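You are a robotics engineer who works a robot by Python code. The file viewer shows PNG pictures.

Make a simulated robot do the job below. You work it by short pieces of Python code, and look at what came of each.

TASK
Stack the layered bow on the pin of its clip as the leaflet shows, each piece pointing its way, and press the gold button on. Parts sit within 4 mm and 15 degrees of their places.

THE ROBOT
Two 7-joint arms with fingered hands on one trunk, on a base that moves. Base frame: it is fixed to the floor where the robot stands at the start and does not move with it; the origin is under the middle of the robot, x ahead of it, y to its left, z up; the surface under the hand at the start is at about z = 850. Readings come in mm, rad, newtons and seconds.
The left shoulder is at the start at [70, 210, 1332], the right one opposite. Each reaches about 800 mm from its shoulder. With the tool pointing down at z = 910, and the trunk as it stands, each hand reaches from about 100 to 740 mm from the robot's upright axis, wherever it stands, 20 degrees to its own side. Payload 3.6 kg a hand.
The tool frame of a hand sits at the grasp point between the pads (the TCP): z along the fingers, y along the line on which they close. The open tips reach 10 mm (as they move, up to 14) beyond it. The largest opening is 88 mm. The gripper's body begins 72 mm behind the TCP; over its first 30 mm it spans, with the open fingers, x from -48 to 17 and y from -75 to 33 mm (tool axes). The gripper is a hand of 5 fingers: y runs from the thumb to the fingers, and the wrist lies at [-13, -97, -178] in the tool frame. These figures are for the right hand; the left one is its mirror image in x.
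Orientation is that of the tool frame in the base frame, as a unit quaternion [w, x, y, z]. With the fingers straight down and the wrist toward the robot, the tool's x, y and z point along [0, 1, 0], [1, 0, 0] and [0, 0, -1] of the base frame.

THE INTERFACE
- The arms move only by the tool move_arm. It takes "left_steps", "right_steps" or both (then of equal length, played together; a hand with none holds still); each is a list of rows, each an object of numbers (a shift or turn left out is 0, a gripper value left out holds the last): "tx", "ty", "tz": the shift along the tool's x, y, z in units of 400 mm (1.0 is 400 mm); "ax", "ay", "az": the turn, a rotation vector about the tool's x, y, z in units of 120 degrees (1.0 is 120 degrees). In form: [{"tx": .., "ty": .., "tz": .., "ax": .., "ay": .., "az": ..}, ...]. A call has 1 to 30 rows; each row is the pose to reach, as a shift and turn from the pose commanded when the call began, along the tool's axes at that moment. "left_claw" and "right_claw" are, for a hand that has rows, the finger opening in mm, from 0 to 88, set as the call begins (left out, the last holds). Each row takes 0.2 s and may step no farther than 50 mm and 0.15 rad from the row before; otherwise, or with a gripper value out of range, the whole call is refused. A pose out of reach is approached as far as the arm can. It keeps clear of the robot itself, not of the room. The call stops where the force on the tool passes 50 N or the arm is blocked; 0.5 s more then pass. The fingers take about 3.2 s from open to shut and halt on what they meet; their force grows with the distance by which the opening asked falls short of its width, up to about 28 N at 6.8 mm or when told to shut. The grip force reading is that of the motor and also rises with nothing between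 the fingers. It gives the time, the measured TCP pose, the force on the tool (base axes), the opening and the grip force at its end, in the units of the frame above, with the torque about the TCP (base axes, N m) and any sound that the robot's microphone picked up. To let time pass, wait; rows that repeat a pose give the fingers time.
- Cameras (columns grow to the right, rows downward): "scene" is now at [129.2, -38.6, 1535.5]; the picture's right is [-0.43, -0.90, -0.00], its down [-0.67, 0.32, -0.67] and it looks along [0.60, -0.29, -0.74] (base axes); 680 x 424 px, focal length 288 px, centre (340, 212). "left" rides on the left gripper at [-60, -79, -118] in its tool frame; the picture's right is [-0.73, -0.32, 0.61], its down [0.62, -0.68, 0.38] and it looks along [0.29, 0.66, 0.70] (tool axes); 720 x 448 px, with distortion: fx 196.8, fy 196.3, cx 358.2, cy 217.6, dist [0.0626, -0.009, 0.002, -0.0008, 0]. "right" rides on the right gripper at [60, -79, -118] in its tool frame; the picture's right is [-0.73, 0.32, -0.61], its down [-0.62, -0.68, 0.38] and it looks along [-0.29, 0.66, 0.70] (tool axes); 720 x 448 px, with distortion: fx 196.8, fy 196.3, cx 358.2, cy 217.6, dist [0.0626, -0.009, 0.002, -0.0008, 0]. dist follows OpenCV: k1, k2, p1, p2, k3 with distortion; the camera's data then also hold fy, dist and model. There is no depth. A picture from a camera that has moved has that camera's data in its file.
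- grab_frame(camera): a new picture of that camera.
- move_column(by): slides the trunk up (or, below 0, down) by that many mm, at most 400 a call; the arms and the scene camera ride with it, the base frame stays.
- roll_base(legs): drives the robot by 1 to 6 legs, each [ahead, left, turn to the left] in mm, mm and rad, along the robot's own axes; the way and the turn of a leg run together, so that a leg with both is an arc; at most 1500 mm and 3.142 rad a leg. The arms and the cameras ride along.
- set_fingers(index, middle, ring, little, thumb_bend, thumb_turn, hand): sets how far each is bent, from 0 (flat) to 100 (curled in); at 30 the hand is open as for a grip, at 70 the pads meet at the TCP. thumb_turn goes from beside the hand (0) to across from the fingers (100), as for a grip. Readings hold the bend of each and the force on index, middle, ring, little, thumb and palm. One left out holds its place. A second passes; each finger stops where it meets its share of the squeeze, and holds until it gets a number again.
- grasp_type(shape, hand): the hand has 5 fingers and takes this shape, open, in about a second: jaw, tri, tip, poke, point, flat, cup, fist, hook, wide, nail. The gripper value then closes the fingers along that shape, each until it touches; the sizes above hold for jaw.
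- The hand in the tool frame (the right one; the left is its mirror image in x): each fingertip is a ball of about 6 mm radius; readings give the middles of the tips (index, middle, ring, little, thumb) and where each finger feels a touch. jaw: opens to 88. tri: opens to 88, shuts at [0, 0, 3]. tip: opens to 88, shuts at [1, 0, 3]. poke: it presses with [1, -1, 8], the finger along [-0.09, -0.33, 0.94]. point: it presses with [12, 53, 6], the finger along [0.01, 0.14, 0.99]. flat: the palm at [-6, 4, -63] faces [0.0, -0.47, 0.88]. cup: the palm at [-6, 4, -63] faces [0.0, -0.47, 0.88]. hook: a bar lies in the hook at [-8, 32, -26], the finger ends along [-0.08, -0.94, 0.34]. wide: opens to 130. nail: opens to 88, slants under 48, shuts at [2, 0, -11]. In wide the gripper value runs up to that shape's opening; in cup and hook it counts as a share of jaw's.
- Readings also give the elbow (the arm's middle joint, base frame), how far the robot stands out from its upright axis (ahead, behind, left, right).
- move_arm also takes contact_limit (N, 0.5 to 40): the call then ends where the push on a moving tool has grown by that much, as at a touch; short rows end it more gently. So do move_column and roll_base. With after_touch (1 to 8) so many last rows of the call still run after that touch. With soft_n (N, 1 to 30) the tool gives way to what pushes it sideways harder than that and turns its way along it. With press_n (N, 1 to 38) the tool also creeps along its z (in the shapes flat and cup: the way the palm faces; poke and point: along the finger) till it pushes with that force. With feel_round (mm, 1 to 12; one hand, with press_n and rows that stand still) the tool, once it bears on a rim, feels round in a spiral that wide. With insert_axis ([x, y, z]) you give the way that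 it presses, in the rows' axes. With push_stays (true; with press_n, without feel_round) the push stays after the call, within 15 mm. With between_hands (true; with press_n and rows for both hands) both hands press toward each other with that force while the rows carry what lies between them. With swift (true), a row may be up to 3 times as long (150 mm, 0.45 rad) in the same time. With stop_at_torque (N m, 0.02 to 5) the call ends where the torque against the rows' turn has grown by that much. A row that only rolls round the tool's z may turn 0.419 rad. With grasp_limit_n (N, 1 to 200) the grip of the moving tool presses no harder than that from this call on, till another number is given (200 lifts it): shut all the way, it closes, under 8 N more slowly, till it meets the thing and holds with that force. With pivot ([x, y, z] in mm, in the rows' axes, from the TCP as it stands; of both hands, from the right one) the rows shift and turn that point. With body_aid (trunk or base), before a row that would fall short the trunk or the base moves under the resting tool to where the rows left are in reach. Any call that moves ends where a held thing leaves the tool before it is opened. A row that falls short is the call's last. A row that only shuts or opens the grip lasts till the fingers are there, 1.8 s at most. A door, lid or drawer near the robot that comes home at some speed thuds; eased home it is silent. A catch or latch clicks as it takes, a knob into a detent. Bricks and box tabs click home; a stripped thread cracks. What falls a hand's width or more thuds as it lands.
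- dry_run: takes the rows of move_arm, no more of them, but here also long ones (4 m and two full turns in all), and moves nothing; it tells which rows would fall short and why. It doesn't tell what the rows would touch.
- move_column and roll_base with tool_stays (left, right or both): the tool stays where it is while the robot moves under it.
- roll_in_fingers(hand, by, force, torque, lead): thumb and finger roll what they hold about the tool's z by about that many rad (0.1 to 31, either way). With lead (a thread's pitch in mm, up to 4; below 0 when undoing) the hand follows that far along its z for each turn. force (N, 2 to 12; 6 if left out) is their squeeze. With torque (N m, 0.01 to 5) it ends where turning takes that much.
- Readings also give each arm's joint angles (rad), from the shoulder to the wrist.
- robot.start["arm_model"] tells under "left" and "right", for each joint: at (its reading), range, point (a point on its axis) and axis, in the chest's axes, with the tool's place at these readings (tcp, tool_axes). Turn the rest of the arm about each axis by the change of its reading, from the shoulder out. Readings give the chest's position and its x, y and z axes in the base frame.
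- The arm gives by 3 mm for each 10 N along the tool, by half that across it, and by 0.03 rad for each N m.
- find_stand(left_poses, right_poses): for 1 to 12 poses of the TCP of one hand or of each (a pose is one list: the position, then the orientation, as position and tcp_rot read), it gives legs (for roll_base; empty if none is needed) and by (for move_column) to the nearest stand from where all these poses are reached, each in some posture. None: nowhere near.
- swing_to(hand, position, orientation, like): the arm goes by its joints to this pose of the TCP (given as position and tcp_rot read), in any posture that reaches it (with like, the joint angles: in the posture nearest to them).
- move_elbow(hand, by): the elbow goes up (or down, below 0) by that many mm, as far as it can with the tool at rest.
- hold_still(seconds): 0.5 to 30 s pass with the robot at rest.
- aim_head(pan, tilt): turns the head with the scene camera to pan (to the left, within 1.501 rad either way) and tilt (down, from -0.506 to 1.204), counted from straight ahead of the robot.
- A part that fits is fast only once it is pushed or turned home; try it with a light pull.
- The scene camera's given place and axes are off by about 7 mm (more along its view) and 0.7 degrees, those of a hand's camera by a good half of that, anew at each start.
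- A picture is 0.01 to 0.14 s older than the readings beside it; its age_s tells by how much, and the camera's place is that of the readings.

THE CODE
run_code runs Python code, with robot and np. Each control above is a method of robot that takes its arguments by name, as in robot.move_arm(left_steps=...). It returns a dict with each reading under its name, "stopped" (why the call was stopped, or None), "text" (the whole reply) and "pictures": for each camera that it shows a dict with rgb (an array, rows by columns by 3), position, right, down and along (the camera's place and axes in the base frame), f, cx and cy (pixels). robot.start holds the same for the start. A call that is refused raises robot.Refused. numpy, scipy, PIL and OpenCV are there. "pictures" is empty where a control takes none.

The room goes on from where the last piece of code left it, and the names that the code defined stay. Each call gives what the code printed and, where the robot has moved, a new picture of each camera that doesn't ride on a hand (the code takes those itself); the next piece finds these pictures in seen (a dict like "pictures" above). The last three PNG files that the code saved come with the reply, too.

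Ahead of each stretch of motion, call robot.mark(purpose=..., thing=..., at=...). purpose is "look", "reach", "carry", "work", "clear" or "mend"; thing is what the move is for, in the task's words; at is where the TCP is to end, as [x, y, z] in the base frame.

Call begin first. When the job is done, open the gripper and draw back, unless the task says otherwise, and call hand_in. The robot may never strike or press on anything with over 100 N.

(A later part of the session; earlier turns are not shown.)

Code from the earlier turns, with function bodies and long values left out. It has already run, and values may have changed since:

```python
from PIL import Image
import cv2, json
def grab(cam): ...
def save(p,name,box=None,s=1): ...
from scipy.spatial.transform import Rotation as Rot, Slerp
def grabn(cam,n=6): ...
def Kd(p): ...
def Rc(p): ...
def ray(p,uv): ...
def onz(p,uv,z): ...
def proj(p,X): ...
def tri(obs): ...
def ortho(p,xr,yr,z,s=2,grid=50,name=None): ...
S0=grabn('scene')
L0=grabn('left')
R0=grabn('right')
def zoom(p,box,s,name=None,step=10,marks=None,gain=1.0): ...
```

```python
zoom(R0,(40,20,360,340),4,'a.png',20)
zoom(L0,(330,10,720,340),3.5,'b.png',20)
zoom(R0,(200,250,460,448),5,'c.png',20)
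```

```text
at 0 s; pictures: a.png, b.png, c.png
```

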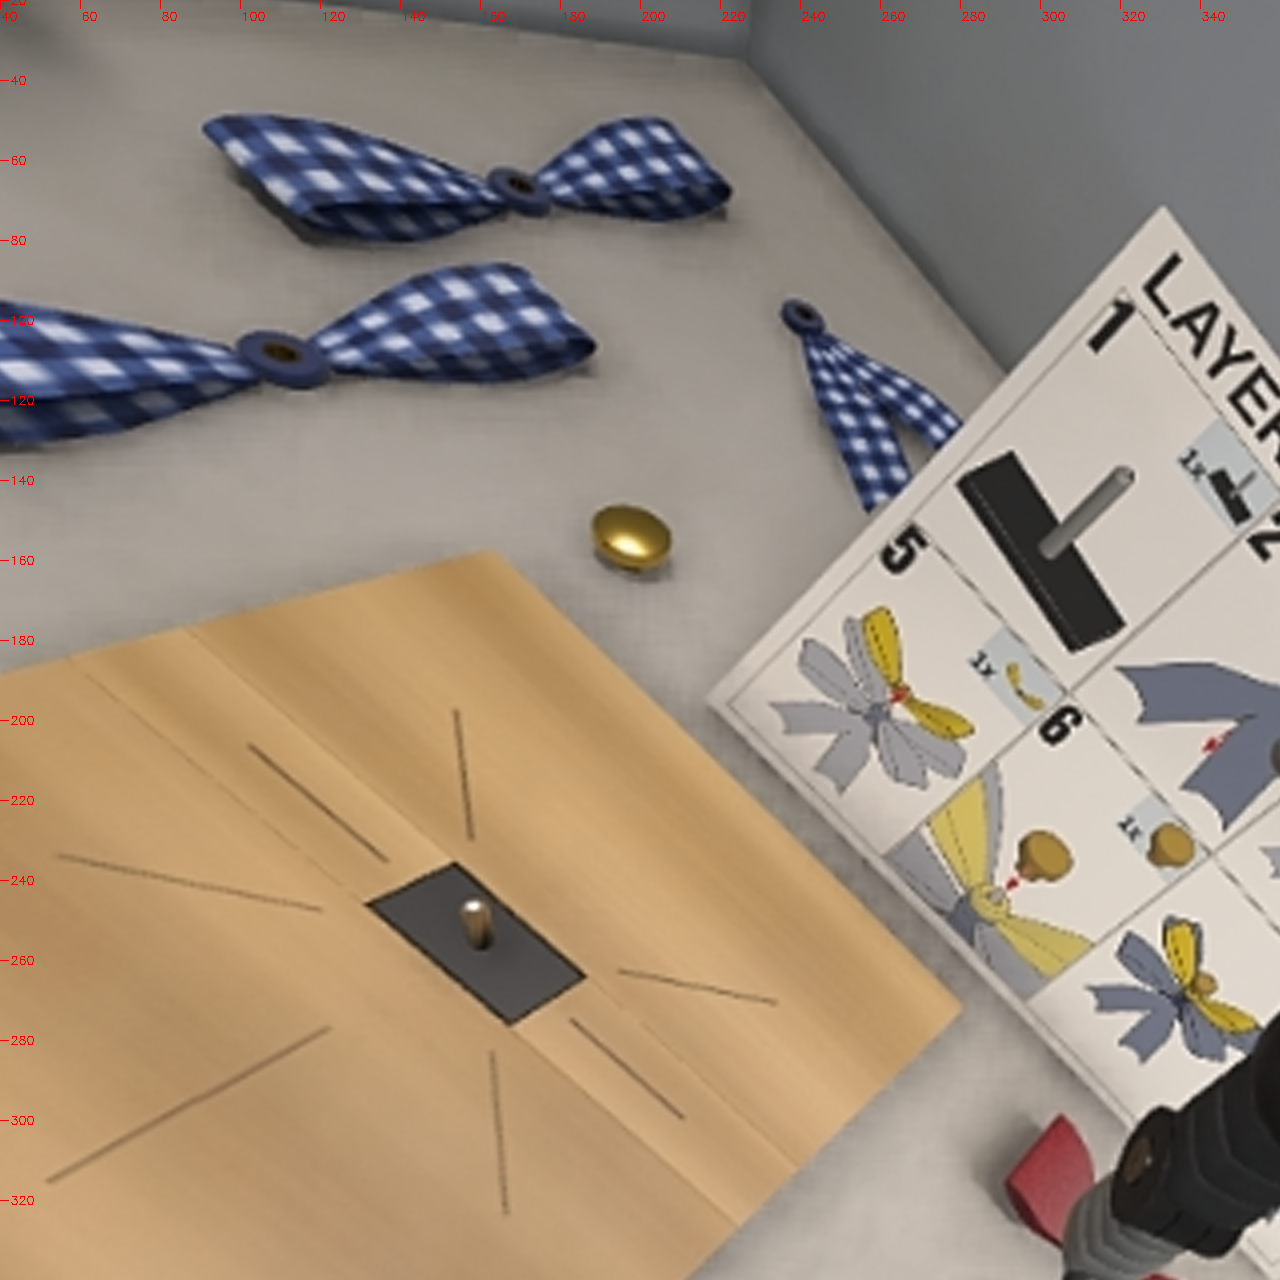

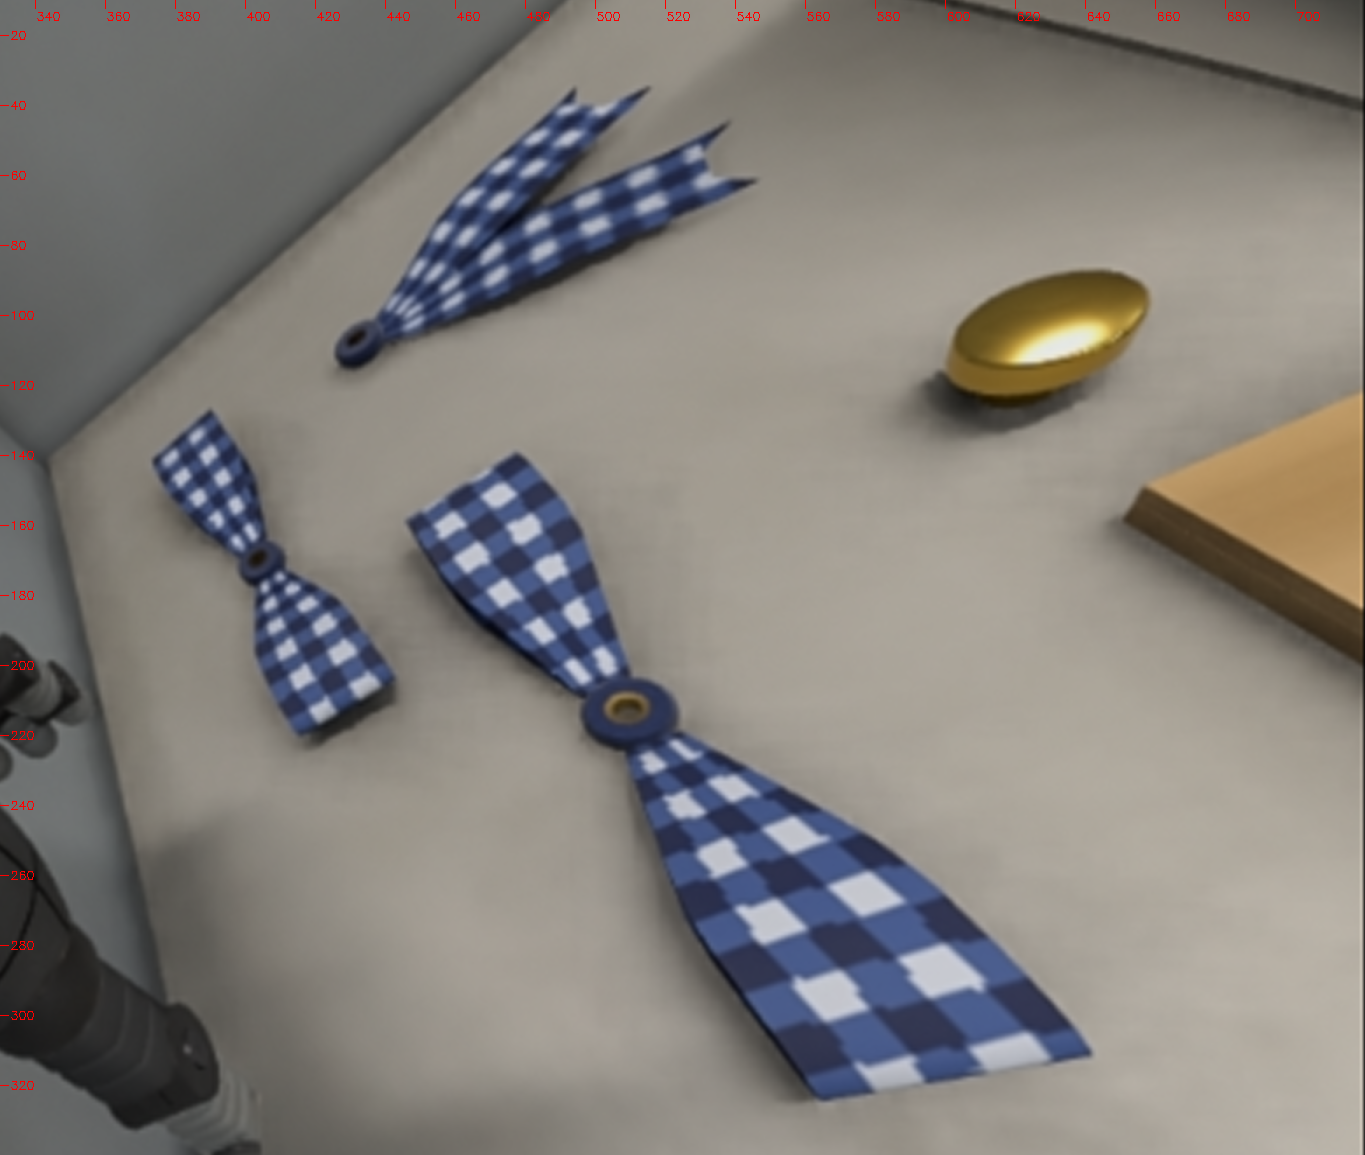

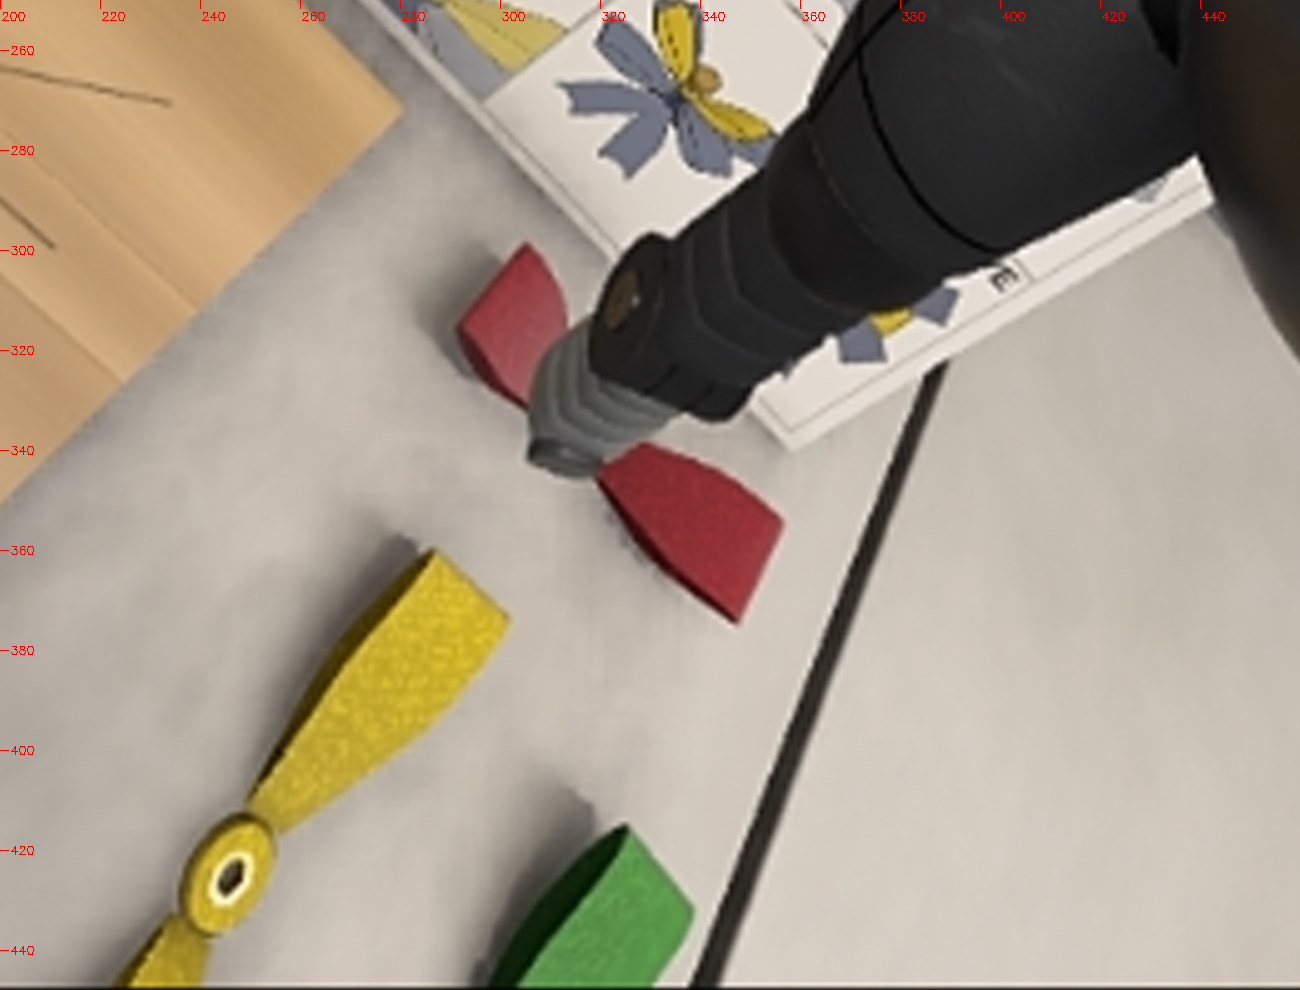

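```python
from scipy.optimize import least_squares
V={'S0':('scene',S0),'L0':('left',L0),'R0':('right',R0)}
OBS=[]
def add(v,o,s,d,sig=0.5):
    for k,(a,b) in d.items():
        for i in [i for i,q in enumerate(OBS) if q[0]==v and q[1]==k][::-1]: OBS.pop(i)
        OBS.append((v,k,np.array([o[0]+a/s,o[1]+b/s]),sig))
add('S0',(180,110),5,dict(corner=(68,407),hT=(361,479),hA=(222,609),hB=(367,782),bFL=(552,741),bFR=(1036,640),bNL=(629,1216),bNR=(1219,1063),
  cFL=(786,835),cFR=(896,812),cNL=(795,877),cNR=(909,851),lTL=(621,149),lBL=(704,683),
  o150=(673,798),o30=(969,736),o210=(708,967),o270=(897,1017),o330=(1030,891),i270=(869,914),i30=(899,796),i210=(793,894),
  A1=(173,484),A2=(240,472),B1=(318,629),B2=(391,618),t1=(543,394),t2=(564,426),t3=(572,479),t4=(565,520),pin=(849,797)))
add('S0',(360,100),4,dict(hY=(372,727),Y1=(308,604),Y2=(358,595),G1=(461,594),G2=(511,586),Rr1=(399,486),Rr2=(424,522),lBR=(379,483)))
add('R0',(40,20),4,dict(corner=(747,61),hT=(801,313),hA=(519,186),hB=(282,353),bFL=(493,550),bFR=(964,1010),cFL=(455,861),cFR=(588,976),cNL=(366,903),cNR=(511,1026),
  lTL=(1164,205),lBL=(706,702),o150=(456,709),o30=(777,1002),o210=(56,855),o270=(47,1182),o330=(506,1215),i270=(331,1027),i30=(618,970),i210=(322,910),
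  i150=(471,840),o180=(248,744),i180=(388,862),i0=(570,1018),o0=(684,1118),i330=(492,1051),pin=(474,906)))
add('R0',(200,250),5,dict(hY=(231,877),Y1=(435,548),Y2=(511,617),G1=(626,823),G2=(695,910),Rr1=(784,521),Rr2=(738,624),lBR=(792,451)))
add('L0',(330,10),3.5,dict(corner=(49,463),hT=(357,338),hA=(259,558),hB=(627,708),bFL=(1144,487),A1=(152,459),A2=(211,410),B1=(406,520),B2=(518,452),t1=(576,88),t2=(651,86),t3=(731,121),t4=(759,180)))
ZG={'board':['bFL','bFR','bNL','bNR']+[a+str(b) for a in 'io' for b in (0,30,150,180,210,270,330)],'clip':['cFL','cFR','cNL','cNR'],'hub':['hT','hA','hB','hY']}
CAL={c:np.zeros(6) for c in ['scene','left','right']}
def corr(p,e):
    q=dict(p);R=Rc(p);q['position']=np.array(p['position'])+R@e[:3];R2=R@Rot.from_rotvec(e[3:]/1000).as_matrix()
    q['right'],q['down'],q['along']=R2.T;return q
PT={};VE={};ZV={};PRI={}
def BA(verbose=True):
    names=sorted({o[1] for o in OBS});vs=list(V);cams=list(CAL);gs=list(ZG)
    x0=[CAL[c] for c in cams]+[VE.get(v,np.zeros(6)) for v in vs]
    for n in names:
        if n not in PT:
            ob=[(corr(V[o[0]][1],CAL[V[o[0]][0]]),o[2]) for o in OBS if o[1]==n]
            PT[n]=tri(ob)[0] if len(ob)>1 else onz(ob[0][0],ob[0][1],860)
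    x0=np.concatenate(x0+[PT[n] for n in names]+[[ZV.get(g,858) for g in gs]])
    nc=6*len(cams);nv=6*len(vs)
    byv={v:([names.index(o[1]) for o in OBS if o[0]==v],np.array([o[2] for o in OBS if o[0]==v]),np.array([o[3] for o in OBS if o[0]==v])) for v in vs}
    def f(x):
        C=x[:nc].reshape(-1,6);E=x[nc:nc+nv].reshape(-1,6);P=x[nc+nv:nc+nv+3*len(names)].reshape(-1,3);Z=x[nc+nv+3*len(names):]
        r=[]
        for i,v in enumerate(vs):
            idx,uv,sg=byv[v]
            if len(idx): r.append(((proj(corr(V[v][1],C[cams.index(V[v][0])]+E[i]),P[idx])-uv)/sg[:,None]).ravel())
            r.append(E[i]/np.array([.4,.4,.4,1.5,1.5,1.5]))
        for c,e in zip(cams,C): r.append(e/(np.array([3.5,3.5,6,7,7,7])*(1 if c=='scene' else .55)))
        for g,z in zip(gs,Z): r.append([(P[names.index(n),2]-z)/.2 for n in ZG[g] if n in names])
        for g,(z,sg) in PRI.items(): r.append([(Z[gs.index(g)]-z)/sg])
        r.append((P[:,2]-870)/1000)
        return np.concatenate(r)
    s=least_squares(f,x0,loss='soft_l1',f_scale=2);x=s.x
    for i,c in enumerate(cams):CAL[c]=x[6*i:6*i+6]
    for i,v in enumerate(vs):VE[v]=x[nc+6*i:nc+6*i+6]
    cov=np.linalg.inv(s.jac.T@s.jac);sd=np.sqrt(np.diag(cov))
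    for i,n in enumerate(names):PT[n]=x[nc+nv+3*i:nc+nv+3*i+3]
    for i,g in enumerate(gs):ZV[g]=x[nc+nv+3*len(names)+i]
    print('cost',s.cost,CAL,ZV)
    if verbose:
        for i,n in enumerate(names):
            if verbose is True or n in verbose: print(n,PT[n],'sd',sd[nc+nv+3*i:nc+nv+3*i+3].round(1),[(o[0],tuple(float(t) for t in np.round(proj(cv(o[0]),PT[n])-o[2],1))) for o in OBS if o[1]==n])
def cv(v): return corr(V[v][1],CAL[V[v][0]]+VE.get(v,np.zeros(6)))
BA()
```

```text
cost 13.353973830338294 {'scene': array([ -5.12,   4.22,  -5.41, -11.67,   0.39,   2.21]), 'left': array([ 0.03, -0.9 , -2.94,  0.18, -1.41,  0.15]), 'right': array([ 0.38,  0.38,  3.22,  1.3 , -1.03, -0.78])} {'board': np.float64(868.9820580158513), 'clip': np.float64(869.4453520319857), 'hub': np.float64(864.4487224758094)}
A1 [834.08  58.92 876.27] sd [9.8 2.6 7.4] [('S0', (0.1, 0.0)), ('L0', (-0.1, 0.0))]
A2 [827.81  20.34 875.73] sd [8.7 2.5 6.7] [('S0', (-0.2, -0.1)), ('L0', (0.2, 0.0))]
B1 [681.9    4.46 878.07] sd [5.7 2.4 6.5] [('S0', (0.1, 0.2)), ('L0', (-0.1, -0.1))]
B2 [674.53 -34.89 876.16] sd [4.7 2.4 5.5] [('S0', (-0.0, -0.1)), ('L0', (0.0, 0.0))]
G1 [ 357.33 -539.77  897.54] sd [2.5 5.  5.7] [('S0', (0.0, -0.0)), ('R0', (-0.0, -0.0))]
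G2 [ 347.24 -572.85  898.83] sd [2.5 5.3 5.6] [('S0', (-0.1, 0.1)), ('R0', (0.1, 0.0))]
Rr1 [ 445.6  -563.47  901.24] sd [3.2 6.8 7.8] [('S0', (0.2, -0.1)), ('R0', (-0.1, -0.1))]
Rr2 [ 411.96 -555.11  903.26] sd [2.7 5.9 6.7] [('S0', (0.1, -0.1)), ('R0', (-0.1, -0.0))]
Y1 [ 392.36 -439.48  903.96] sd [2.4 3.7 5.7] [('S0', (0.0, -0.0)), ('R0', (-0.0, -0.0))]
Y2 [ 386.49 -475.69  898.27] sd [2.4 4.3 5.9] [('S0', (-0.6, 0.1)), ('R0', (0.2, 0.2))]
bFL [561.68 -91.73 868.95] sd [2.8 1.8 4.1] [('S0', (0.1, -0.3)), ('R0', (-0.1, -0.2)), ('L0', (0.0, -0.0))]
bFR [ 503.83 -362.26  868.98] sd [2.7 2.8 4.1] [('S0', (0.1, 0.1)), ('R0', (0.0, -0.1))]
bNL [319.7  -41.8  868.98] sd [2.3 2.2 4.1] [('S0', (-0.0, -0.0))]
bNR [ 262.79 -310.48  868.98] sd [2.6 2.7 4.1] [('S0', (-0.0, -0.0))]
cFL [ 454.81 -179.94  869.45] sd [2.4 1.9 4.3] [('S0', (-0.3, 0.1)), ('R0', (0.1, 0.2))]
cFR [ 442.66 -238.22  869.44] sd [2.4 2.  4.3] [('S0', (-0.1, -0.3)), ('R0', (-0.1, 0.1))]
cNL [ 431.62 -174.65  869.45] sd [2.3 1.8 4.3] [('S0', (-0.1, -0.0)), ('R0', (0.0, 0.0))]
cNR [ 419.06 -233.54  869.44] sd [2.3 2.  4.3] [('S0', (0.1, 0.0)), ('R0', (-0.0, -0.1))]
corner [964.27 114.45 850.16] sd [7.1 3.3 5. ] [('S0', (-0.0, 0.2)), ('R0', (-0.1, 0.3)), ('L0', (-0.5, -0.3))]
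hA [732.41  51.74 864.44] sd [4.2 2.4 4.2] [('S0', (0.3, 0.1)), ('R0', (0.0, -0.2)), ('L0', (-0.0, -0.0))]
hB [582.8    5.04 864.43] sd [3.  2.  4.2] [('S0', (0.1, -0.2)), ('R0', (-0.2, -0.1)), ('L0', (0.0, -0.1))]
hT [800.05 -46.88 864.48] sd [4.8 2.1 4.2] [('S0', (-0.1, -0.1)), ('R0', (0.3, 0.1)), ('L0', (0.1, 0.4))]
hY [ 316.02 -443.51  864.45] sd [2.4 3.4 4.2] [('S0', (0.3, -0.1)), ('R0', (-0.1, -0.1))]
i0 [ 428.86 -244.74  868.98] sd [2.3 2.  4.1] [('R0', (-0.0, 0.0))]
i150 [ 463.38 -176.9   868.98] sd [2.4 1.9 4.1] [('R0', (-0.0, 0.0))]
i180 [ 445.14 -167.69  868.98] sd [2.4 1.8 4.1] [('R0', (-0.0, 0.0))]
i210 [ 424.39 -169.01  868.99] sd [2.3 1.8 4.1] [('S0', (-0.4, -0.0)), ('R0', (0.1, 0.2))]
i270 [ 398.3  -198.74  868.98] sd [2.2 1.9 4.1] [('S0', (-0.2, -0.1)), ('R0', (0.0, 0.1))]
i30 [ 449.24 -243.72  868.99] sd [2.4 2.  4.1] [('S0', (0.0, 0.1)), ('R0', (0.0, -0.0))]
i330 [ 410.52 -235.58  868.98] sd [2.3 2.  4.1] [('R0', (-0.0, 0.0))]
lBL [ 563.6  -182.51  859.21] sd [3.5 2.  5.7] [('S0', (0.5, 0.6)), ('R0', (0.1, -0.5))]
lBR [ 480.33 -594.62  850.15] sd [ 4.2  8.5 10.2] [('S0', (0.3, -0.1)), ('R0', (-0.2, -0.1))]
lTL [ 707.69 -212.87 1117.92] sd [4.6 1.9 3. ] [('S0', (0.0, -0.0)), ('R0', (-0.0, 0.0))]
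o0 [ 417.67 -298.09  868.98] sd [2.3 2.3 4.1] [('R0', (-0.0, 0.0))]
o150 [ 499.85 -136.6   868.98] sd [2.6 1.8 4.1] [('S0', (-0.0, 0.1)), ('R0', (0.0, -0.0))]
o180 [ 456.4  -114.35  868.98] sd [2.4 1.8 4.1] [('R0', (-0.0, 0.0))]
o210 [ 407.83 -116.96  868.98] sd [2.2 1.8 4.1] [('S0', (0.0, -0.2)), ('R0', (-0.0, 0.0))]
o270 [ 344.89 -186.52  869.  ] sd [2.2 1.8 4.1] [('S0', (0.1, 0.6)), ('R0', (0.1, -0.1))]
o30 [ 466.3  -295.38  868.98] sd [2.5 2.3 4.1] [('S0', (-0.2, -0.2)), ('R0', (-0.0, 0.2))]
o330 [ 374.   -276.44  868.99] sd [2.2 2.2 4.1] [('S0', (-0.4, 0.1)), ('R0', (0.1, 0.2))]
pin [ 436.69 -206.77  916.1 ] sd [2.3 1.9 4.4] [('S0', (0.1, 0.0)), ('R0', (0.0, -0.0))]
t1 [ 830.26 -177.17  857.72] sd [6.1 3.1 5.2] [('S0', (-0.1, -0.1)), ('L0', (0.1, 0.0))]
t2 [ 793.58 -179.5   859.09] sd [5.5 3.  5.1] [('S0', (-0.0, -0.0)), ('L0', (0.0, 0.0))]
t3 [ 744.86 -167.79  860.96] sd [4.9 2.9 5. ] [('S0', (-0.0, -0.0)), ('L0', (0.0, 0.0))]
t4 [ 717.04 -152.83  857.17] sd [4.6 2.7 5. ] [('S0', (0.0, 0.1)), ('L0', (-0.0, -0.0))]
at 0 s; pictures: none, as the robot has not moved
```

```python
TH=np.radians(-11.9); PIN=np.array([436.9,-206.5])
Uv=np.array([np.cos(TH),np.sin(TH)]);Vv=np.array([-np.sin(TH),np.cos(TH)])
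def t2b(u,v,z): return np.r_[PIN+u*Uv+v*Vv,z]
def b2t(P): P=np.asarray(P,float);d=P[...,:2]-PIN; return np.stack([d@Uv,d@Vv,P[...,2]],-1)
def Rdown(az):
    a=np.radians(az);y=np.array([np.cos(a),np.sin(a),0]);z=np.array([0,0,-1.]);return np.array([np.cross(y,z),y,z]).T
def Rt(phi): return Rdown(phi+np.degrees(TH))
def q_of(R): q=Rot.from_matrix(R).as_quat();return [float(q[3]),float(q[0]),float(q[1]),float(q[2])]
def R_of(q): return Rot.from_quat([q[1],q[2],q[3],q[0]]).as_matrix()
def pose(u,v,z,phi): return [float(t) for t in t2b(u,v,z)]+q_of(Rt(phi))
for n in ['hT','hA','hB','hY','corner','lBL','lTL','lBR','bNL','bFR']: print(n,b2t(PT[n]))
print('edge',b2t(onz(cv('S0'),(180+1300/5,110+1148/5),857)),b2t(onz(cv('S0'),(180+660/5,110+1296/5),857)))
Lp=[pose(322,231,866,0),pose(0,0,880,-90),pose(0,0,935,-90)]
Rp=[pose(236,314,866,90),pose(99,237,866,90),pose(-69,-257,866,90),pose(0,0,935,30),pose(0,0,935,-30),pose(0,0,935,0)]
for kw in [dict(left_poses=Lp),dict(right_poses=Rp),dict(left_poses=Lp,right_poses=Rp)]:
    try: print(robot.find_stand(**kw))
    except Exception as e: print('ERR',e)
print(robot.dry_run(right_steps=[dict(tx=.2,tz=.2)]))
```

```text
hT [322.43 231.08 864.48]
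hA [235.91 313.62 864.44]
hB [ 99.14 237.08 864.43]
hY [ -69.41 -256.84  864.45]
corner [449.86 422.8  850.16]
lBL [119.03  49.6  859.21]
lTL [ 266.29   49.61 1117.92]
lBR [ 122.52 -370.83  850.15]
bNL [-148.64  136.99  868.98]
bFR [  97.61 -138.62  868.98]
edge [-189.56 -161.31  857.  ] [-179.58  129.91  857.  ]
{'stopped': None, 'text': 'legs: [[225.0, -75.0, 0.0]]\nby: -100.0', 'legs': [[225.0, -75.0, 0.0]], 'by': -100.0, 'pictures': {}}
{'stopped': None, 'text': 'legs: None\nby: None', 'legs': None, 'by': None, 'pictures': {}}
{'stopped': None, 'text': 'legs: None\nby: None', 'legs': None, 'by': None, 'pictures': {}}
{'stopped': None, 'text': 'every row is in reach\nright fingertips at the last pose, as now bent (base frame): [[494.0, -266.0, 1073.0], [495.0, -280.0, 1072.0], [495.0, -294.0, 1075.0], [493.0, -307.0, 1091.0], [395.0, -271.0, 1074.0]]', 'every row is in reach': '', 'right fingertips at the last pose, as now bent (base frame)': [[494.0, -266.0, 1073.0], [495.0, -280.0, 1072.0], [495.0, -294.0, 1075.0], [493.0, -307.0, 1091.0], [395.0, -271.0, 1074.0]], 'pictures': {}}
at 0 s; pictures: scene
```

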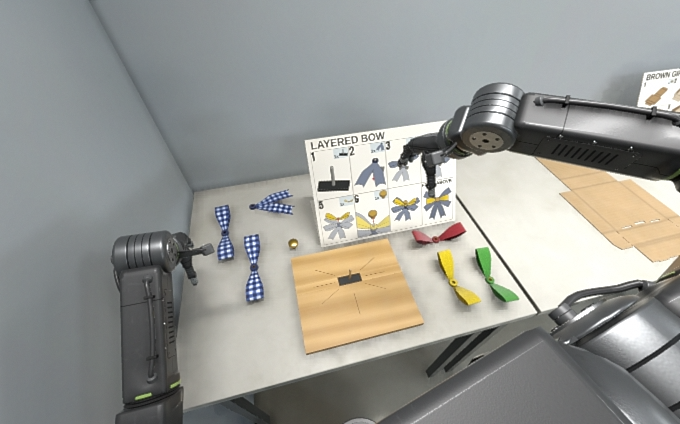

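```python
def fs(**kw):
    r=robot.find_stand(**kw)
    if r['legs'] is None: return None
    x,y,h=2.5,1.2,0
    for a,l,t in r['legs']:
        x+=a*np.cos(h)-l*np.sin(h);y+=a*np.sin(h)+l*np.cos(h);h+=t
    return r['legs'],r['by'],b2t([x,y,0])[:2],round(np.degrees(h-TH))
for nm,kw in [('T L0',dict(left_poses=[pose(322,231,866,0)])),('T R0',dict(right_poses=[pose(322,231,866,0)])),('A R90',dict(right_poses=[pose(236,314,866,90)])),('A R65',dict(right_poses=[pose(236,314,866,65)])),
   ('B R90',dict(right_poses=[pose(99,237,866,90)])),('Y R90',dict(right_poses=[pose(-69,-257,866,90)])),('pin R',dict(right_poses=Rp[3:])),('A+30',dict(right_poses=[Rp[0],Rp[3]])),('B-30',dict(right_poses=[Rp[1],Rp[4]])),('B Y pin',dict(right_poses=Rp[1:])),
   ('A B pin',dict(right_poses=Rp[:2]+Rp[3:])),
   ('B L-90',dict(left_poses=[pose(99,237,866,-90)])),('A L-90',dict(left_poses=[pose(236,314,866,-90)])),('pin L',dict(left_poses=[pose(0,0,935,-90),pose(0,0,935,-30),pose(0,0,935,30)]))]:
    print(nm,fs(**kw))
```

```text
T L0 ([[225.0, -75.0, 0.0]], -100.0, array([-232.26,   86.67]), 12)
T R0 ([[150.0, 0.0, 0.0], [0.0, 0.0, 0.262]], -200.0, array([-321.12,  144.59]), 27)
A R90 ([[150.0, 0.0, 0.0], [0.0, 0.0, 0.262]], -200.0, array([-321.12,  144.59]), 27)
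A R65 ([[150.0, 0.0, 0.0], [0.0, 0.0, 0.262]], -100.0, array([-321.12,  144.59]), 27)
B R90 ([[150.0, 0.0, 0.0]], 0.0, array([-321.12,  144.59]), 12)
Y R90 ([], -100.0, array([-467.89,  113.66]), 12)
pin R ([], 0.0, array([-467.89,  113.66]), 12)
A+30 ([[75.0, 0.0, 0.0], [0.0, 0.0, 1.047]], -100.0, array([-394.5 ,  129.13]), 72)
B-30 ([[150.0, 0.0, 0.0]], 0.0, array([-321.12,  144.59]), 12)
B Y pin ([[150.0, 0.0, 0.0]], 0.0, array([-321.12,  144.59]), 12)
A B pin ([[0.0, 0.0, 1.047]], -400.0, array([-467.89,  113.66]), 72)
B L-90 ([[150.0, 0.0, 0.0]], -100.0, array([-321.12,  144.59]), 12)
A L-90 ([[225.0, -75.0, 0.0]], -200.0, array([-232.26,   86.67]), 12)
pin L ([[75.0, -75.0, 0.0]], 0.0, array([-379.04,   55.74]), 12)
at 0 s; pictures: scene
```

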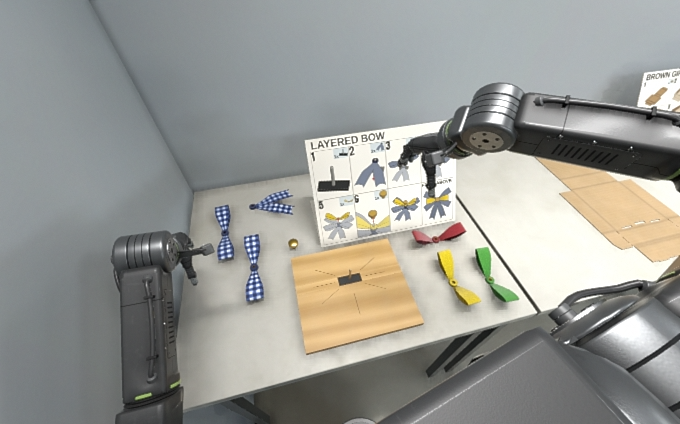

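```python
for u in (380,440,500,560,640):
    print(u,fs(left_poses=[pose(u,200,900,0)]),fs(right_poses=[pose(u,-100,1200,0)]))
AM=robot.start['arm_model']
def fk(h,q,full=False):
    m=AM[h];R=np.eye(3);t=np.zeros(3);pts=[];axs=[]
    for i in range(7):
        a=np.array(m['axis'][i],float);a/=np.linalg.norm(a);p=np.array(m['point'][i],float)
        pts.append(R@p+t);axs.append(R@a)
        th=q[i]-m['at'][i];K=np.array([[0,-a[2],a[1]],[a[2],0,-a[0]],[-a[1],a[0],0]]);Ri=np.eye(3)+np.sin(th)*K+(1-np.cos(th))*K@K
        t=t+R@(p-Ri@p);R=R@Ri
    P=R@np.array(m['tcp'])+t;T=R@np.array(m['tool_axes']).T
    return (P,T,np.array(pts),np.array(axs)) if full else (P,T)
for h in AM:
    p=np.array(AM[h]['point']);print(np.linalg.norm(p[3]-p[1]),np.linalg.norm(p[5]-p[3]))
    for q4 in (0.035,.1,.2,.4,.6,2.5):
        q=np.array(AM[h]['at']);q[3]=q4;_,_,pp,_=fk(h,q,True);print(q4,np.linalg.norm(pp[5]-pp[1]))
```

```text
380 ([[225.0, -150.0, 0.0]], -200.0, array([-216.8 ,   13.28]), 12) ([[150.0, -75.0, 0.0]], 0.0, array([-305.65,   71.2 ]), 12)
440 ([[225.0, -75.0, 0.0], [0.0, 0.0, -0.524]], -100.0, array([-232.26,   86.67]), -18) ([[225.0, -75.0, 0.0]], 0.0, array([-232.26,   86.67]), 12)
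500 ([[225.0, -225.0, 0.0], [0.0, 0.0, -0.524]], -200.0, array([-201.33,  -60.11]), -18) ([[225.0, -75.0, 0.0], [0.0, 0.0, 0.262]], 0.0, array([-232.26,   86.67]), 27)
560 ([[225.0, -225.0, 0.0], [0.0, 0.0, -0.524]], -200.0, array([-201.33,  -60.11]), -18) ([[225.0, -225.0, 0.0], [0.0, 0.0, 0.262]], 0.0, array([-201.33,  -60.11]), 27)
640 None None
308.104446576157 292.6669096430275
0.035 598.8666588878939
0.1 600.1033679871963
0.2 600.7689632655145
0.4 597.6003929371186
0.6 588.4648345690339
2.5 244.2662323838984
308.1423534667054 292.68551381986777
0.035 598.9354921451059
0.1 600.1672144044961
0.2 600.8250097628674
0.4 597.6404463824547
0.6 588.4885047949842
2.5 244.14663754499
at 0 s; pictures: scene
```

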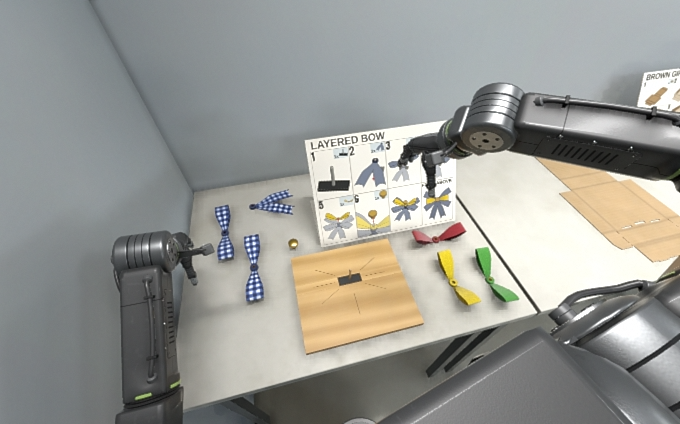

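```python
print(fs(right_poses=[pose(0,-1100,1000,0)]))
print(fs(right_poses=[pose(-1400,0,1000,180)]))
print(fs(left_poses=[pose(-500,1000,1000,90)]),fs(left_poses=[pose(-500,1150,1000,90)]),fs(left_poses=[pose(-500,1300,1000,90)]))
print(fs(right_poses=[pose(-500,-1100,1000,-90)]),fs(right_poses=[pose(-500,-1300,1000,-90)]))
```

```text
([[-150.0, -675.0, 0.0]], 0.0, array([-475.48, -577.76]), 12)
([[-525.0, 75.0, 0.0]], 0.0, array([-997.08,   78.79]), 12)
([[75.0, 0.0, 0.0], [0.0, 0.0, 0.262]], -100.0, array([-394.5 ,  129.13]), 27) None None
([[-225.0, -450.0, 0.0]], 0.0, array([-595.27, -373.06]), 12) ([[-150.0, -675.0, 0.0]], 0.0, array([-475.48, -577.76]), 12)
at 0 s; pictures: scene
```

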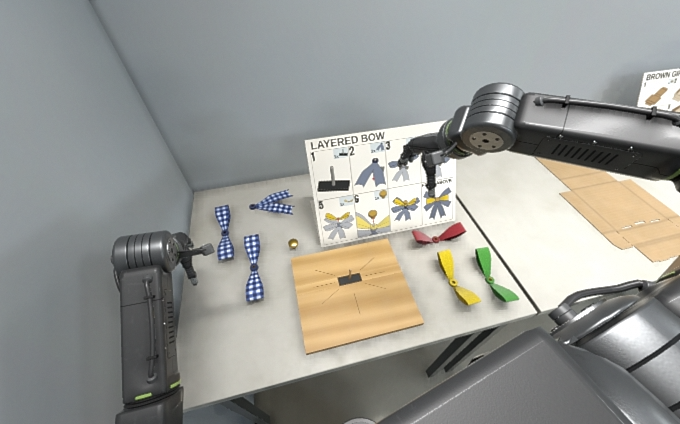

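```python
Z0={}
for h in AM:
    P,T,pp,ax=fk(h,np.zeros(7),True);Z0[h]=(P,T,pp,ax);print(h,P,'\n',T,'\n',pp,'\n',ax)
```

```text
left [  39.24  198.32 -798.29] 
 [[ 0.   0.8 -0.6]
 [ 1.  -0.  -0. ]
 [-0.  -0.6 -0.8]] 
 [[  67.2   144.2     0.1 ]
 [  67.2   212.1     0.  ]
 [  67.42  212.    -91.99]
 [  96.95  211.64 -306.66]
 [  68.    211.49 -399.9 ]
 [  68.42  211.23 -597.94]
 [  68.53  211.22 -652.9 ]] 
 [[ 0. -1.  0.]
 [ 1.  0.  0.]
 [-0.  0.  1.]
 [ 0. -1.  0.]
 [-0.  0.  1.]
 [ 0. -1.  0.]
 [-0.  0.  1.]]
right [  39.23 -196.87 -797.82] 
 [[ 0.   0.8 -0.6]
 [ 1.  -0.  -0. ]
 [-0.  -0.6 -0.8]] 
 [[  67.2  -140.6     0.5 ]
 [  67.2  -208.5     0.6 ]
 [  67.32 -208.57  -91.41]
 [  96.9  -208.89 -306.11]
 [  67.98 -209.01 -399.4 ]
 [  68.42 -209.2  -597.41]
 [  68.55 -209.35 -652.43]] 
 [[ 0. -1.  0.]
 [-1. -0. -0.]
 [ 0. -0. -1.]
 [-0. -1.  0.]
 [ 0. -0. -1.]
 [-0. -1.  0.]
 [ 0. -0. -1.]]
at 0 s; pictures: none, as the robot has not moved
```

```python
E0=np.array([29.3,0,-306.7]);F0=np.array([-29.,0,-291.3]);T0=np.array([[0,.7997,-.6004],[1,0,0],[0,-.6004,-.7997]]);WT=np.array([13.,-97,-178])
LIM=np.array(AM['left']['range'])
def Ry(a): c,s=np.cos(a),np.sin(a);return np.array([[c,0,s],[0,1,0],[-s,0,c]])
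def Rz(a): c,s=np.cos(a),np.sin(a);return np.array([[c,-s,0],[s,c,0],[0,0,1]])
def Rx(a): c,s=np.cos(a),np.sin(a);return np.array([[1,0,0],[0,c,-s],[0,s,c]])
MY=np.diag([1.,-1,1]);MX=np.diag([-1.,1,1])
def ik(h,P,R,st,sw=np.radians(np.arange(-60,181,5))):
    # P,R in some frame; st=(x,y,heading deg,chest z) in the same frame. returns q, margin, elbow, wrist
    Rb=Rz(np.radians(st[2]));o=np.array([st[0],st[1],st[3]])
    p=Rb.T@(P-o);r=Rb.T@R
    if h=='right': p=MY@p;r=MY@r@MX
    S=np.array([68.,210.3,0]);W=p+r@WT;d=np.linalg.norm(W-S)
    a,b=np.linalg.norm(E0),np.linalg.norm(F0)
    c=(d*d-a*a-b*b)/(2*a*b)
    if abs(c)>1: return None
    q4=np.arccos(c)+np.arctan2(29.3,306.7)+np.arctan2(29,291.3)
    w0=E0+Ry(-q4)@F0;n0=w0/np.linalg.norm(w0);e0=E0-(E0@n0)*n0;e0/=np.linalg.norm(e0);B0=np.array([n0,e0,np.cross(n0,e0)])
    n=(W-S)/d;dn=np.array([0,0,-1.]);dn=dn-(dn@n)*n;dn/=np.linalg.norm(dn);ou=np.cross(n,dn)
    e=np.cos(sw)[:,None]*dn+np.sin(sw)[:,None]*ou
    B=np.stack([np.tile(n,(len(sw),1)),e,np.cross(n,e)],-1);Rs=B@B0
    ang=Rot.from_matrix(Rs).as_euler('YXZ');qa=np.c_[-ang[:,0],ang[:,1],ang[:,2]]
    wr=lambda x:(x+np.pi)%(2*np.pi)-np.pi
    qb=np.c_[wr(qa[:,0]+np.pi),wr(np.pi-qa[:,1]),wr(qa[:,2]+np.pi)]
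    mg=lambda q,L:np.minimum(q-L[:,0],L[:,1]-q).min(1)
    qs=np.where((mg(qa,LIM[:3])>=np.minimum(mg(qb,LIM[:3]),.05))[:,None],qa,qb)
    Rw=np.transpose(Rs@Ry(-q4),(0,2,1))@r@T0.T
    ang=Rot.from_matrix(Rw).as_euler('ZYZ');qw=np.c_[ang[:,0],-ang[:,1],ang[:,2]]
    q=np.c_[qs,np.full(len(sw),q4),qw];El=S+Rs@E0
    if h=='right': El=El@MY;W=MY@W
    return q,mg(q,LIM),El@Rb.T+o,Rb@W+o,d,np.degrees(sw)
def show(h,nm,u,v,z,phi,st,R=None):
    r=ik(h,np.array([u,v,z],float),Rdown(phi) if R is None else R,st)
    if r is None: print(nm,'OUT');return
    q,m,El,W,d,sw=r;ok=np.where(m>0.03)[0]
    if len(ok)==0: print(nm,'none d',round(d),m.max().round(2));return
    i=ok[0];print(f'{nm:10s} d={d:.0f} sw {sw[ok[0]]:.0f}..{sw[ok[-1]]:.0f} n={len(ok)} lowE',El[i].round(),'hiE',El[ok[-1]].round(),'W',W.round(),'q',q[i])
st0=robot.start
for h in AM:
    r=ik(h,np.array(st0[h+'_position']),R_of(st0[h+'_tcp_rot']),(2.5,0,0,1332.5),np.radians(np.arange(-60,181,1.)));i=np.argmin(np.linalg.norm(r[2]-st0[h+'_elbow'],axis=1));print(r[0][i],r[5][i],r[2][i])
def allp(st):
    print('---',st)
    show('left','T0',322,231,866,0,st);show('left','T+20',322,231,866,20,st);show('left','pin-90',0,0,880,-90,st);show('left','pin-90 hi',0,0,935,-90,st);show('left','pin-70 hi',0,0,935,-70,st)
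    show('left','btn',146,128,875,0,st);show('left','pin-45',0,0,935,-45,st)
    show('right','A90',236,314,866,95,st);show('right','B90',99,237,866,90,st);show('right','Y90',-69,-257,866,90,st)
    for a in (30,0,-30): show('right','pin%d'%a,0,0,935,a,st)
allp((-290,70,12,1290));allp((-270,60,0,1330));allp((-300,110,20,1300))
```

```text
[ 0.37 -0.03 -0.21  1.67 -0.09 -1.41  0.21] 3.0000000000000004 [ 208.21  195.39 1057.29]
[-0.02  1.63 -0.01  2.22  1.16 -1.01  0.79] 94.0 [ 100.14 -516.45 1350.37]
--- (-290, 70, 12, 1290)
T0         d=552 sw -20..140 n=33 lowE [ -67.  231. 1064.] hiE [  34.  338. 1244.] W [ 225.  244. 1044.] q [ 0.58 -0.34  0.06  1.01 -0.26 -0.96 -0.09]
T+20       d=557 sw -15..140 n=32 lowE [ -65.  228. 1066.] hiE [  36.  314. 1241.] W [ 226.  210. 1044.] q [ 0.59 -0.33 -0.07  0.96 -0.51 -1.    0.46]
pin-90     d=412 sw 20..135 n=24 lowE [-172.  315.  998.] hiE [  40.  266. 1295.] W [  13.   97. 1058.] q [ 0.28  0.1  -1.04  1.83  0.69 -1.36 -0.66]
pin-90 hi  d=383 sw 35..150 n=24 lowE [-115.  346. 1028.] hiE [  23.  230. 1373.] W [  13.   97. 1113.] q [ 0.51  0.16 -1.18  1.95  0.83 -1.35 -0.4 ]
pin-70 hi  d=360 sw 30..145 n=24 lowE [-141.  343. 1014.] hiE [  26.  234. 1367.] W [ -21.   96. 1113.] q [ 0.42  0.17 -1.19  2.05  0.53 -1.36 -0.05]
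btn        d=422 sw -25..135 n=33 lowE [-238.  176. 1005.] hiE [  40.  312. 1290.] W [  49.  141. 1053.] q [-0.08 -0.36 -0.4   1.78 -0.43 -1.19  0.09]
pin-45     d=346 sw 50..135 n=18 lowE [ -78.  365. 1059.] hiE [  31.  234. 1344.] W [ -59.   78. 1113.] q [ 0.72  0.21 -1.56  2.11  0.3  -1.37  0.78]
A90 OUT
B90        d=463 sw 0..135 n=28 lowE [-103.  -53.  999.] hiE [ 116.  -38. 1276.] W [ 112.  140. 1044.] q [ 0.21 -0.12 -0.51  1.58  0.47 -1.38 -0.82]
Y90        d=360 sw 85..180 n=9 lowE [-331. -346. 1143.] hiE [ -36. -391. 1334.] W [ -56. -354. 1044.] q [-1.02  0.6   0.6   2.05  1.53 -1.32 -1.7 ]
pin30 none d 214 -0.1
pin0 none d 224 -0.06
pin-30 none d 254 0.03
--- (-270, 60, 0, 1330)
T0         d=515 sw -35..135 n=35 lowE [ -57.  172. 1076.] hiE [  86.  362. 1273.] W [ 225.  244. 1044.] q [ 0.43 -0.37  0.46  1.28 -0.28 -0.94 -0.37]
T+20       d=519 sw -30..135 n=34 lowE [ -63.  174. 1073.] hiE [  93.  337. 1272.] W [ 226.  210. 1044.] q [ 0.4  -0.35  0.31  1.25 -0.57 -0.93  0.23]
pin-90     d=388 sw 0..125 n=26 lowE [-213.  279. 1022.] hiE [ 102.  267. 1279.] W [  13.   97. 1058.] q [-0.11  0.09 -0.67  1.93  0.5  -1.38 -0.88]
pin-90 hi  d=351 sw 25..130 n=22 lowE [-128.  343. 1040.] hiE [ 106.  262. 1336.] W [  13.   97. 1113.] q [ 0.19  0.32 -0.96  2.09  0.65 -1.34 -0.47]
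pin-70 hi  d=332 sw 5..130 n=26 lowE [-206.  304. 1024.] hiE [ 105.  241. 1334.] W [ -21.   96. 1113.] q [-0.08  0.18 -0.81  2.17  0.29 -1.37 -0.34]
btn        d=396 sw -30..125 n=32 lowE [-243.  164. 1044.] hiE [  96.  325. 1276.] W [  49.  141. 1053.] q [-0.24 -0.34 -0.17  1.9  -0.4  -1.05  0.05]
pin-45     d=323 sw -45..130 n=36 lowE [-340.  156. 1079.] hiE [  96.  193. 1332.] W [ -59.   78. 1113.] q [-0.59 -0.33 -0.56  2.2  -0.21 -1.23 -0.59]
A90 OUT
B90        d=514 sw -15..130 n=30 lowE [-128.  -27. 1057.] hiE [  82.  -50. 1265.] W [ 112.  140. 1044.] q [ 0.18 -0.36 -0.53  1.28  0.33 -1.28 -1.05]
Y90        d=380 sw 75..140 n=14 lowE [-333. -353. 1138.] hiE [-168. -455. 1295.] W [ -56. -354. 1044.] q [-0.72  0.7   0.26  1.97  1.38 -1.33 -1.68]
pin30      d=266 sw -45..110 n=32 lowE [-369.  -37. 1097.] hiE [  78. -259. 1261.] W [ -78.  -60. 1113.] q [-0.72 -0.36 -0.23  2.42 -0.03 -1.2  -0.69]
pin0       d=277 sw -55..-15 n=9 lowE [-389.  -36. 1113.] hiE [-320. -191. 1048.] W [ -97.  -13. 1113.] q [-0.81 -0.34 -0.43  2.38 -0.56 -1.01  0.03]
pin-30     d=308 sw -55..-45 n=3 lowE [-376.  -29. 1106.] hiE [-363.  -65. 1082.] W [ -91.   37. 1113.] q [-0.75 -0.35 -0.57  2.26 -1.05 -1.19  0.76]
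--- (-300, 110, 20, 1300)
T0         d=598 sw 15..135 n=25 lowE [ -46.  296. 1142.] hiE [ -22.  306. 1188.] W [ 225.  244. 1044.] q [ 0.89 -0.36 -0.57  0.4   0.04 -0.7   0.33]
T+20 OUT
pin-90     d=465 sw 10..120 n=23 lowE [-200.  293. 1014.] hiE [  -4.  313. 1255.] W [  13.   97. 1058.] q [ 0.25 -0.15 -1.07  1.57  0.61 -1.37 -0.8 ]
pin-90 hi  d=439 sw 30..125 n=20 lowE [-141.  336. 1041.] hiE [  -0.  315. 1308.] W [  13.   97. 1113.] q [ 0.52 -0.08 -1.26  1.7   0.81 -1.34 -0.51]
pin-70 hi  d=416 sw 20..125 n=22 lowE [-181.  322. 1020.] hiE [  -1.  309. 1313.] W [ -21.   96. 1113.] q [ 0.36 -0.08 -1.22  1.81  0.48 -1.36 -0.21]
btn        d=474 sw -15..135 n=31 lowE [-227.  233. 1019.] hiE [  -1.  315. 1283.] W [  49.  141. 1053.] q [ 0.07 -0.34 -0.66  1.52 -0.42 -1.17  0.32]
pin-45     d=401 sw -25..115 n=20 lowE [-310.  198. 1022.] hiE [  -1.  308. 1285.] W [ -59.   78. 1113.] q [-0.23 -0.34 -0.94  1.88 -0.19 -1.37 -0.35]
A90        d=569 sw -30..125 n=32 lowE [  -6.  100. 1093.] hiE [ 118.   29. 1218.] W [ 257.  219. 1044.] q [ 0.69 -0.36  0.3   0.85  0.17 -1.33 -1.39]
B90        d=428 sw 10..130 n=25 lowE [-97. -60. 999.] hiE [ 142.  -39. 1274.] W [ 112.  140. 1044.] q [ 0.12  0.1  -0.4   1.75  0.6  -1.36 -0.78]
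Y90        d=401 sw 90..155 n=12 lowE [-316. -296. 1165.] hiE [-150. -371. 1321.] W [ -56. -354. 1044.] q [-1.11  0.5   0.76  1.87  1.63 -1.35 -1.9 ]
pin30 none d 206 -0.12
pin0 none d 205 -0.13
pin-30 none d 225 -0.06
at 0 s; pictures: none, as the robot has not moved
```

```python
def rng(h,u,v,z,phi,st,mm=0.04):
    r=ik(h,np.array([u,v,z],float),Rdown(phi),st)
    if r is None: return 'OUT'
    q,m,El,W,d,sw=r;ok=m>mm
    segs=[];i=0
    while i<len(sw):
        if ok[i]:
            j=i
            while j+1<len(sw) and ok[j+1]: j+=1
            segs.append(f'{sw[i]:.0f}..{sw[j]:.0f} (V {El[i,1]:.0f}..{El[i:j+1,1].max() if h=="left" else El[i:j+1,1].min():.0f})');i=j
        i+=1
    return f'd={d:.0f} '+', '.join(segs)
def allp(st):
    Rb=Rz(np.radians(st[2]));print('---',st,'LS',(Rb@[68,210,0]+[st[0],st[1],0]).round(),'RS',(Rb@[68,-210,0]+[st[0],st[1],0]).round())
    for nm,h,a in [('T0','left',(322,231,866,0)),('T0hi','left',(322,231,930,0)),('pin-90','left',(0,0,880,-90)),('pin-90hi','left',(0,0,935,-90)),('A95','left',(236,314,866,95)),('A95hi','left',(236,314,910,95)),('A80','left',(236,314,866,80)),('A80hi','left',(236,314,910,80)),
      ('pin30','left',(0,0,935,30)),('pin15','left',(0,0,935,15)),('B-90','left',(99,237,866,-90)),('B-90hi','left',(99,237,910,-90)),('B-75hi','left',(99,237,910,-75)),('B75hi','left',(99,237,910,75)),('pin-30','left',(0,0,935,-30)),('Y90','right',(-69,-257,866,90)),('Y90hi','right',(-69,-257,930,90)),('Rpin0','right',(0,0,940,0))]:
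        print(f'{nm:9s}',rng(h,*a,st))
allp((-350,20,-15,1350));allp((-330,0,-10,1380));allp((-320,-30,-10,1400))
```

```text
--- (-350, 20, -15, 1350) LS [-230.  205.    0.] RS [-339. -200.    0.]
T0        d=550 -60..145 (V 118..346)
T0hi      d=517 -60..135 (V 90..378)
pin-90    d=395 10..125 (V 251..365)
pin-90hi  d=356 25..125 (V 300..377)
A95       d=554 -60..-30 (V 109..151), 110..140 (V 321..321)
A95hi     d=531 -60..-40 (V 88..119), 120..140 (V 334..334)
A80       d=533 -60..-10 (V 92..187), 100..140 (V 350..350)
A80hi     d=509 -60..-25 (V 74..143), 115..135 (V 359..359)
pin30     d=367 
pin15     d=348 -35..-30 (V 132..148)
B-90      d=476 50..130 (V 377..448)
B-90hi    d=449 55..130 (V 402..463)
B-75hi    d=430 45..130 (V 376..473)
B75hi     d=396 
pin-30    d=317 -35..120 (V 128..352)
Y90       d=444 55..135 (V -389..-471)
Y90hi     d=402 65..130 (V -432..-488)
Rpin0     d=384 -35..-10 (V -66..-154), 100..135 (V -266..-266)
--- (-330, 0, -10, 1380) LS [-227.  195.    0.] RS [-299. -219.    0.]
T0        d=565 -60..145 (V 129..322)
T0hi      d=529 -60..140 (V 94..362)
pin-90    d=413 5..125 (V 225..355)
pin-90hi  d=372 20..125 (V 278..370)
A95       d=568 -60..-15 (V 121..178), 100..145 (V 302..302)
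A95hi     d=544 -60..-35 (V 94..130), 115..140 (V 323..323)
A80       d=549 -60..5 (V 100..215), 85..140 (V 330..331)
A80hi     d=523 -60..-15 (V 78..166), 105..140 (V 352..352)
pin30     d=379 -40..-40 (V 104..104)
pin15     d=362 -45..-25 (V 100..166)
B-90      d=497 50..130 (V 359..429)
B-90hi    d=468 55..135 (V 385..447)
B-75hi    d=450 40..130 (V 345..457)
B75hi     d=413 
pin-30    d=334 -40..115 (V 106..350)
Y90       d=436 50..135 (V -378..-486)
Y90hi     d=389 60..130 (V -425..-505)
Rpin0     d=390 -40..0 (V -91..-219), 110..125 (V -223..-223)
--- (-320, -30, -10, 1400) LS [-217.  165.    0.] RS [-289. -249.    0.]
T0        d=573 -60..150 (V 123..296)
T0hi      d=535 -60..140 (V 83..341)
pin-90    d=417 0..125 (V 180..342)
pin-90hi  d=374 20..125 (V 254..360)
A95       d=575 -60..5 (V 113..193), 85..145 (V 278..279)
A95hi     d=548 -60..-20 (V 82..142), 110..140 (V 309..309)
A80       d=556 -60..145 (V 91..308)
A80hi     d=528 -60..0 (V 66..183), 95..140 (V 336..336)
pin30     d=373 -45..-30 (V 78..128)
pin15     d=358 -45..-15 (V 88..190)
B-90      d=513 50..130 (V 327..400)
B-90hi    d=483 55..135 (V 353..420)
B-75hi    d=466 45..130 (V 327..430)
B75hi     d=418 -25..-20 (V 74..92), 125..125 (V 326..326)
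pin-30    d=336 -35..115 (V 100..344)
Y90       d=439 40..135 (V -372..-503)
Y90hi     d=388 50..130 (V -419..-525)
Rpin0     d=415 -45..0 (V -108..-239), 110..120 (V -215..-215)
at 0 s; pictures: none, as the robot has not moved
```

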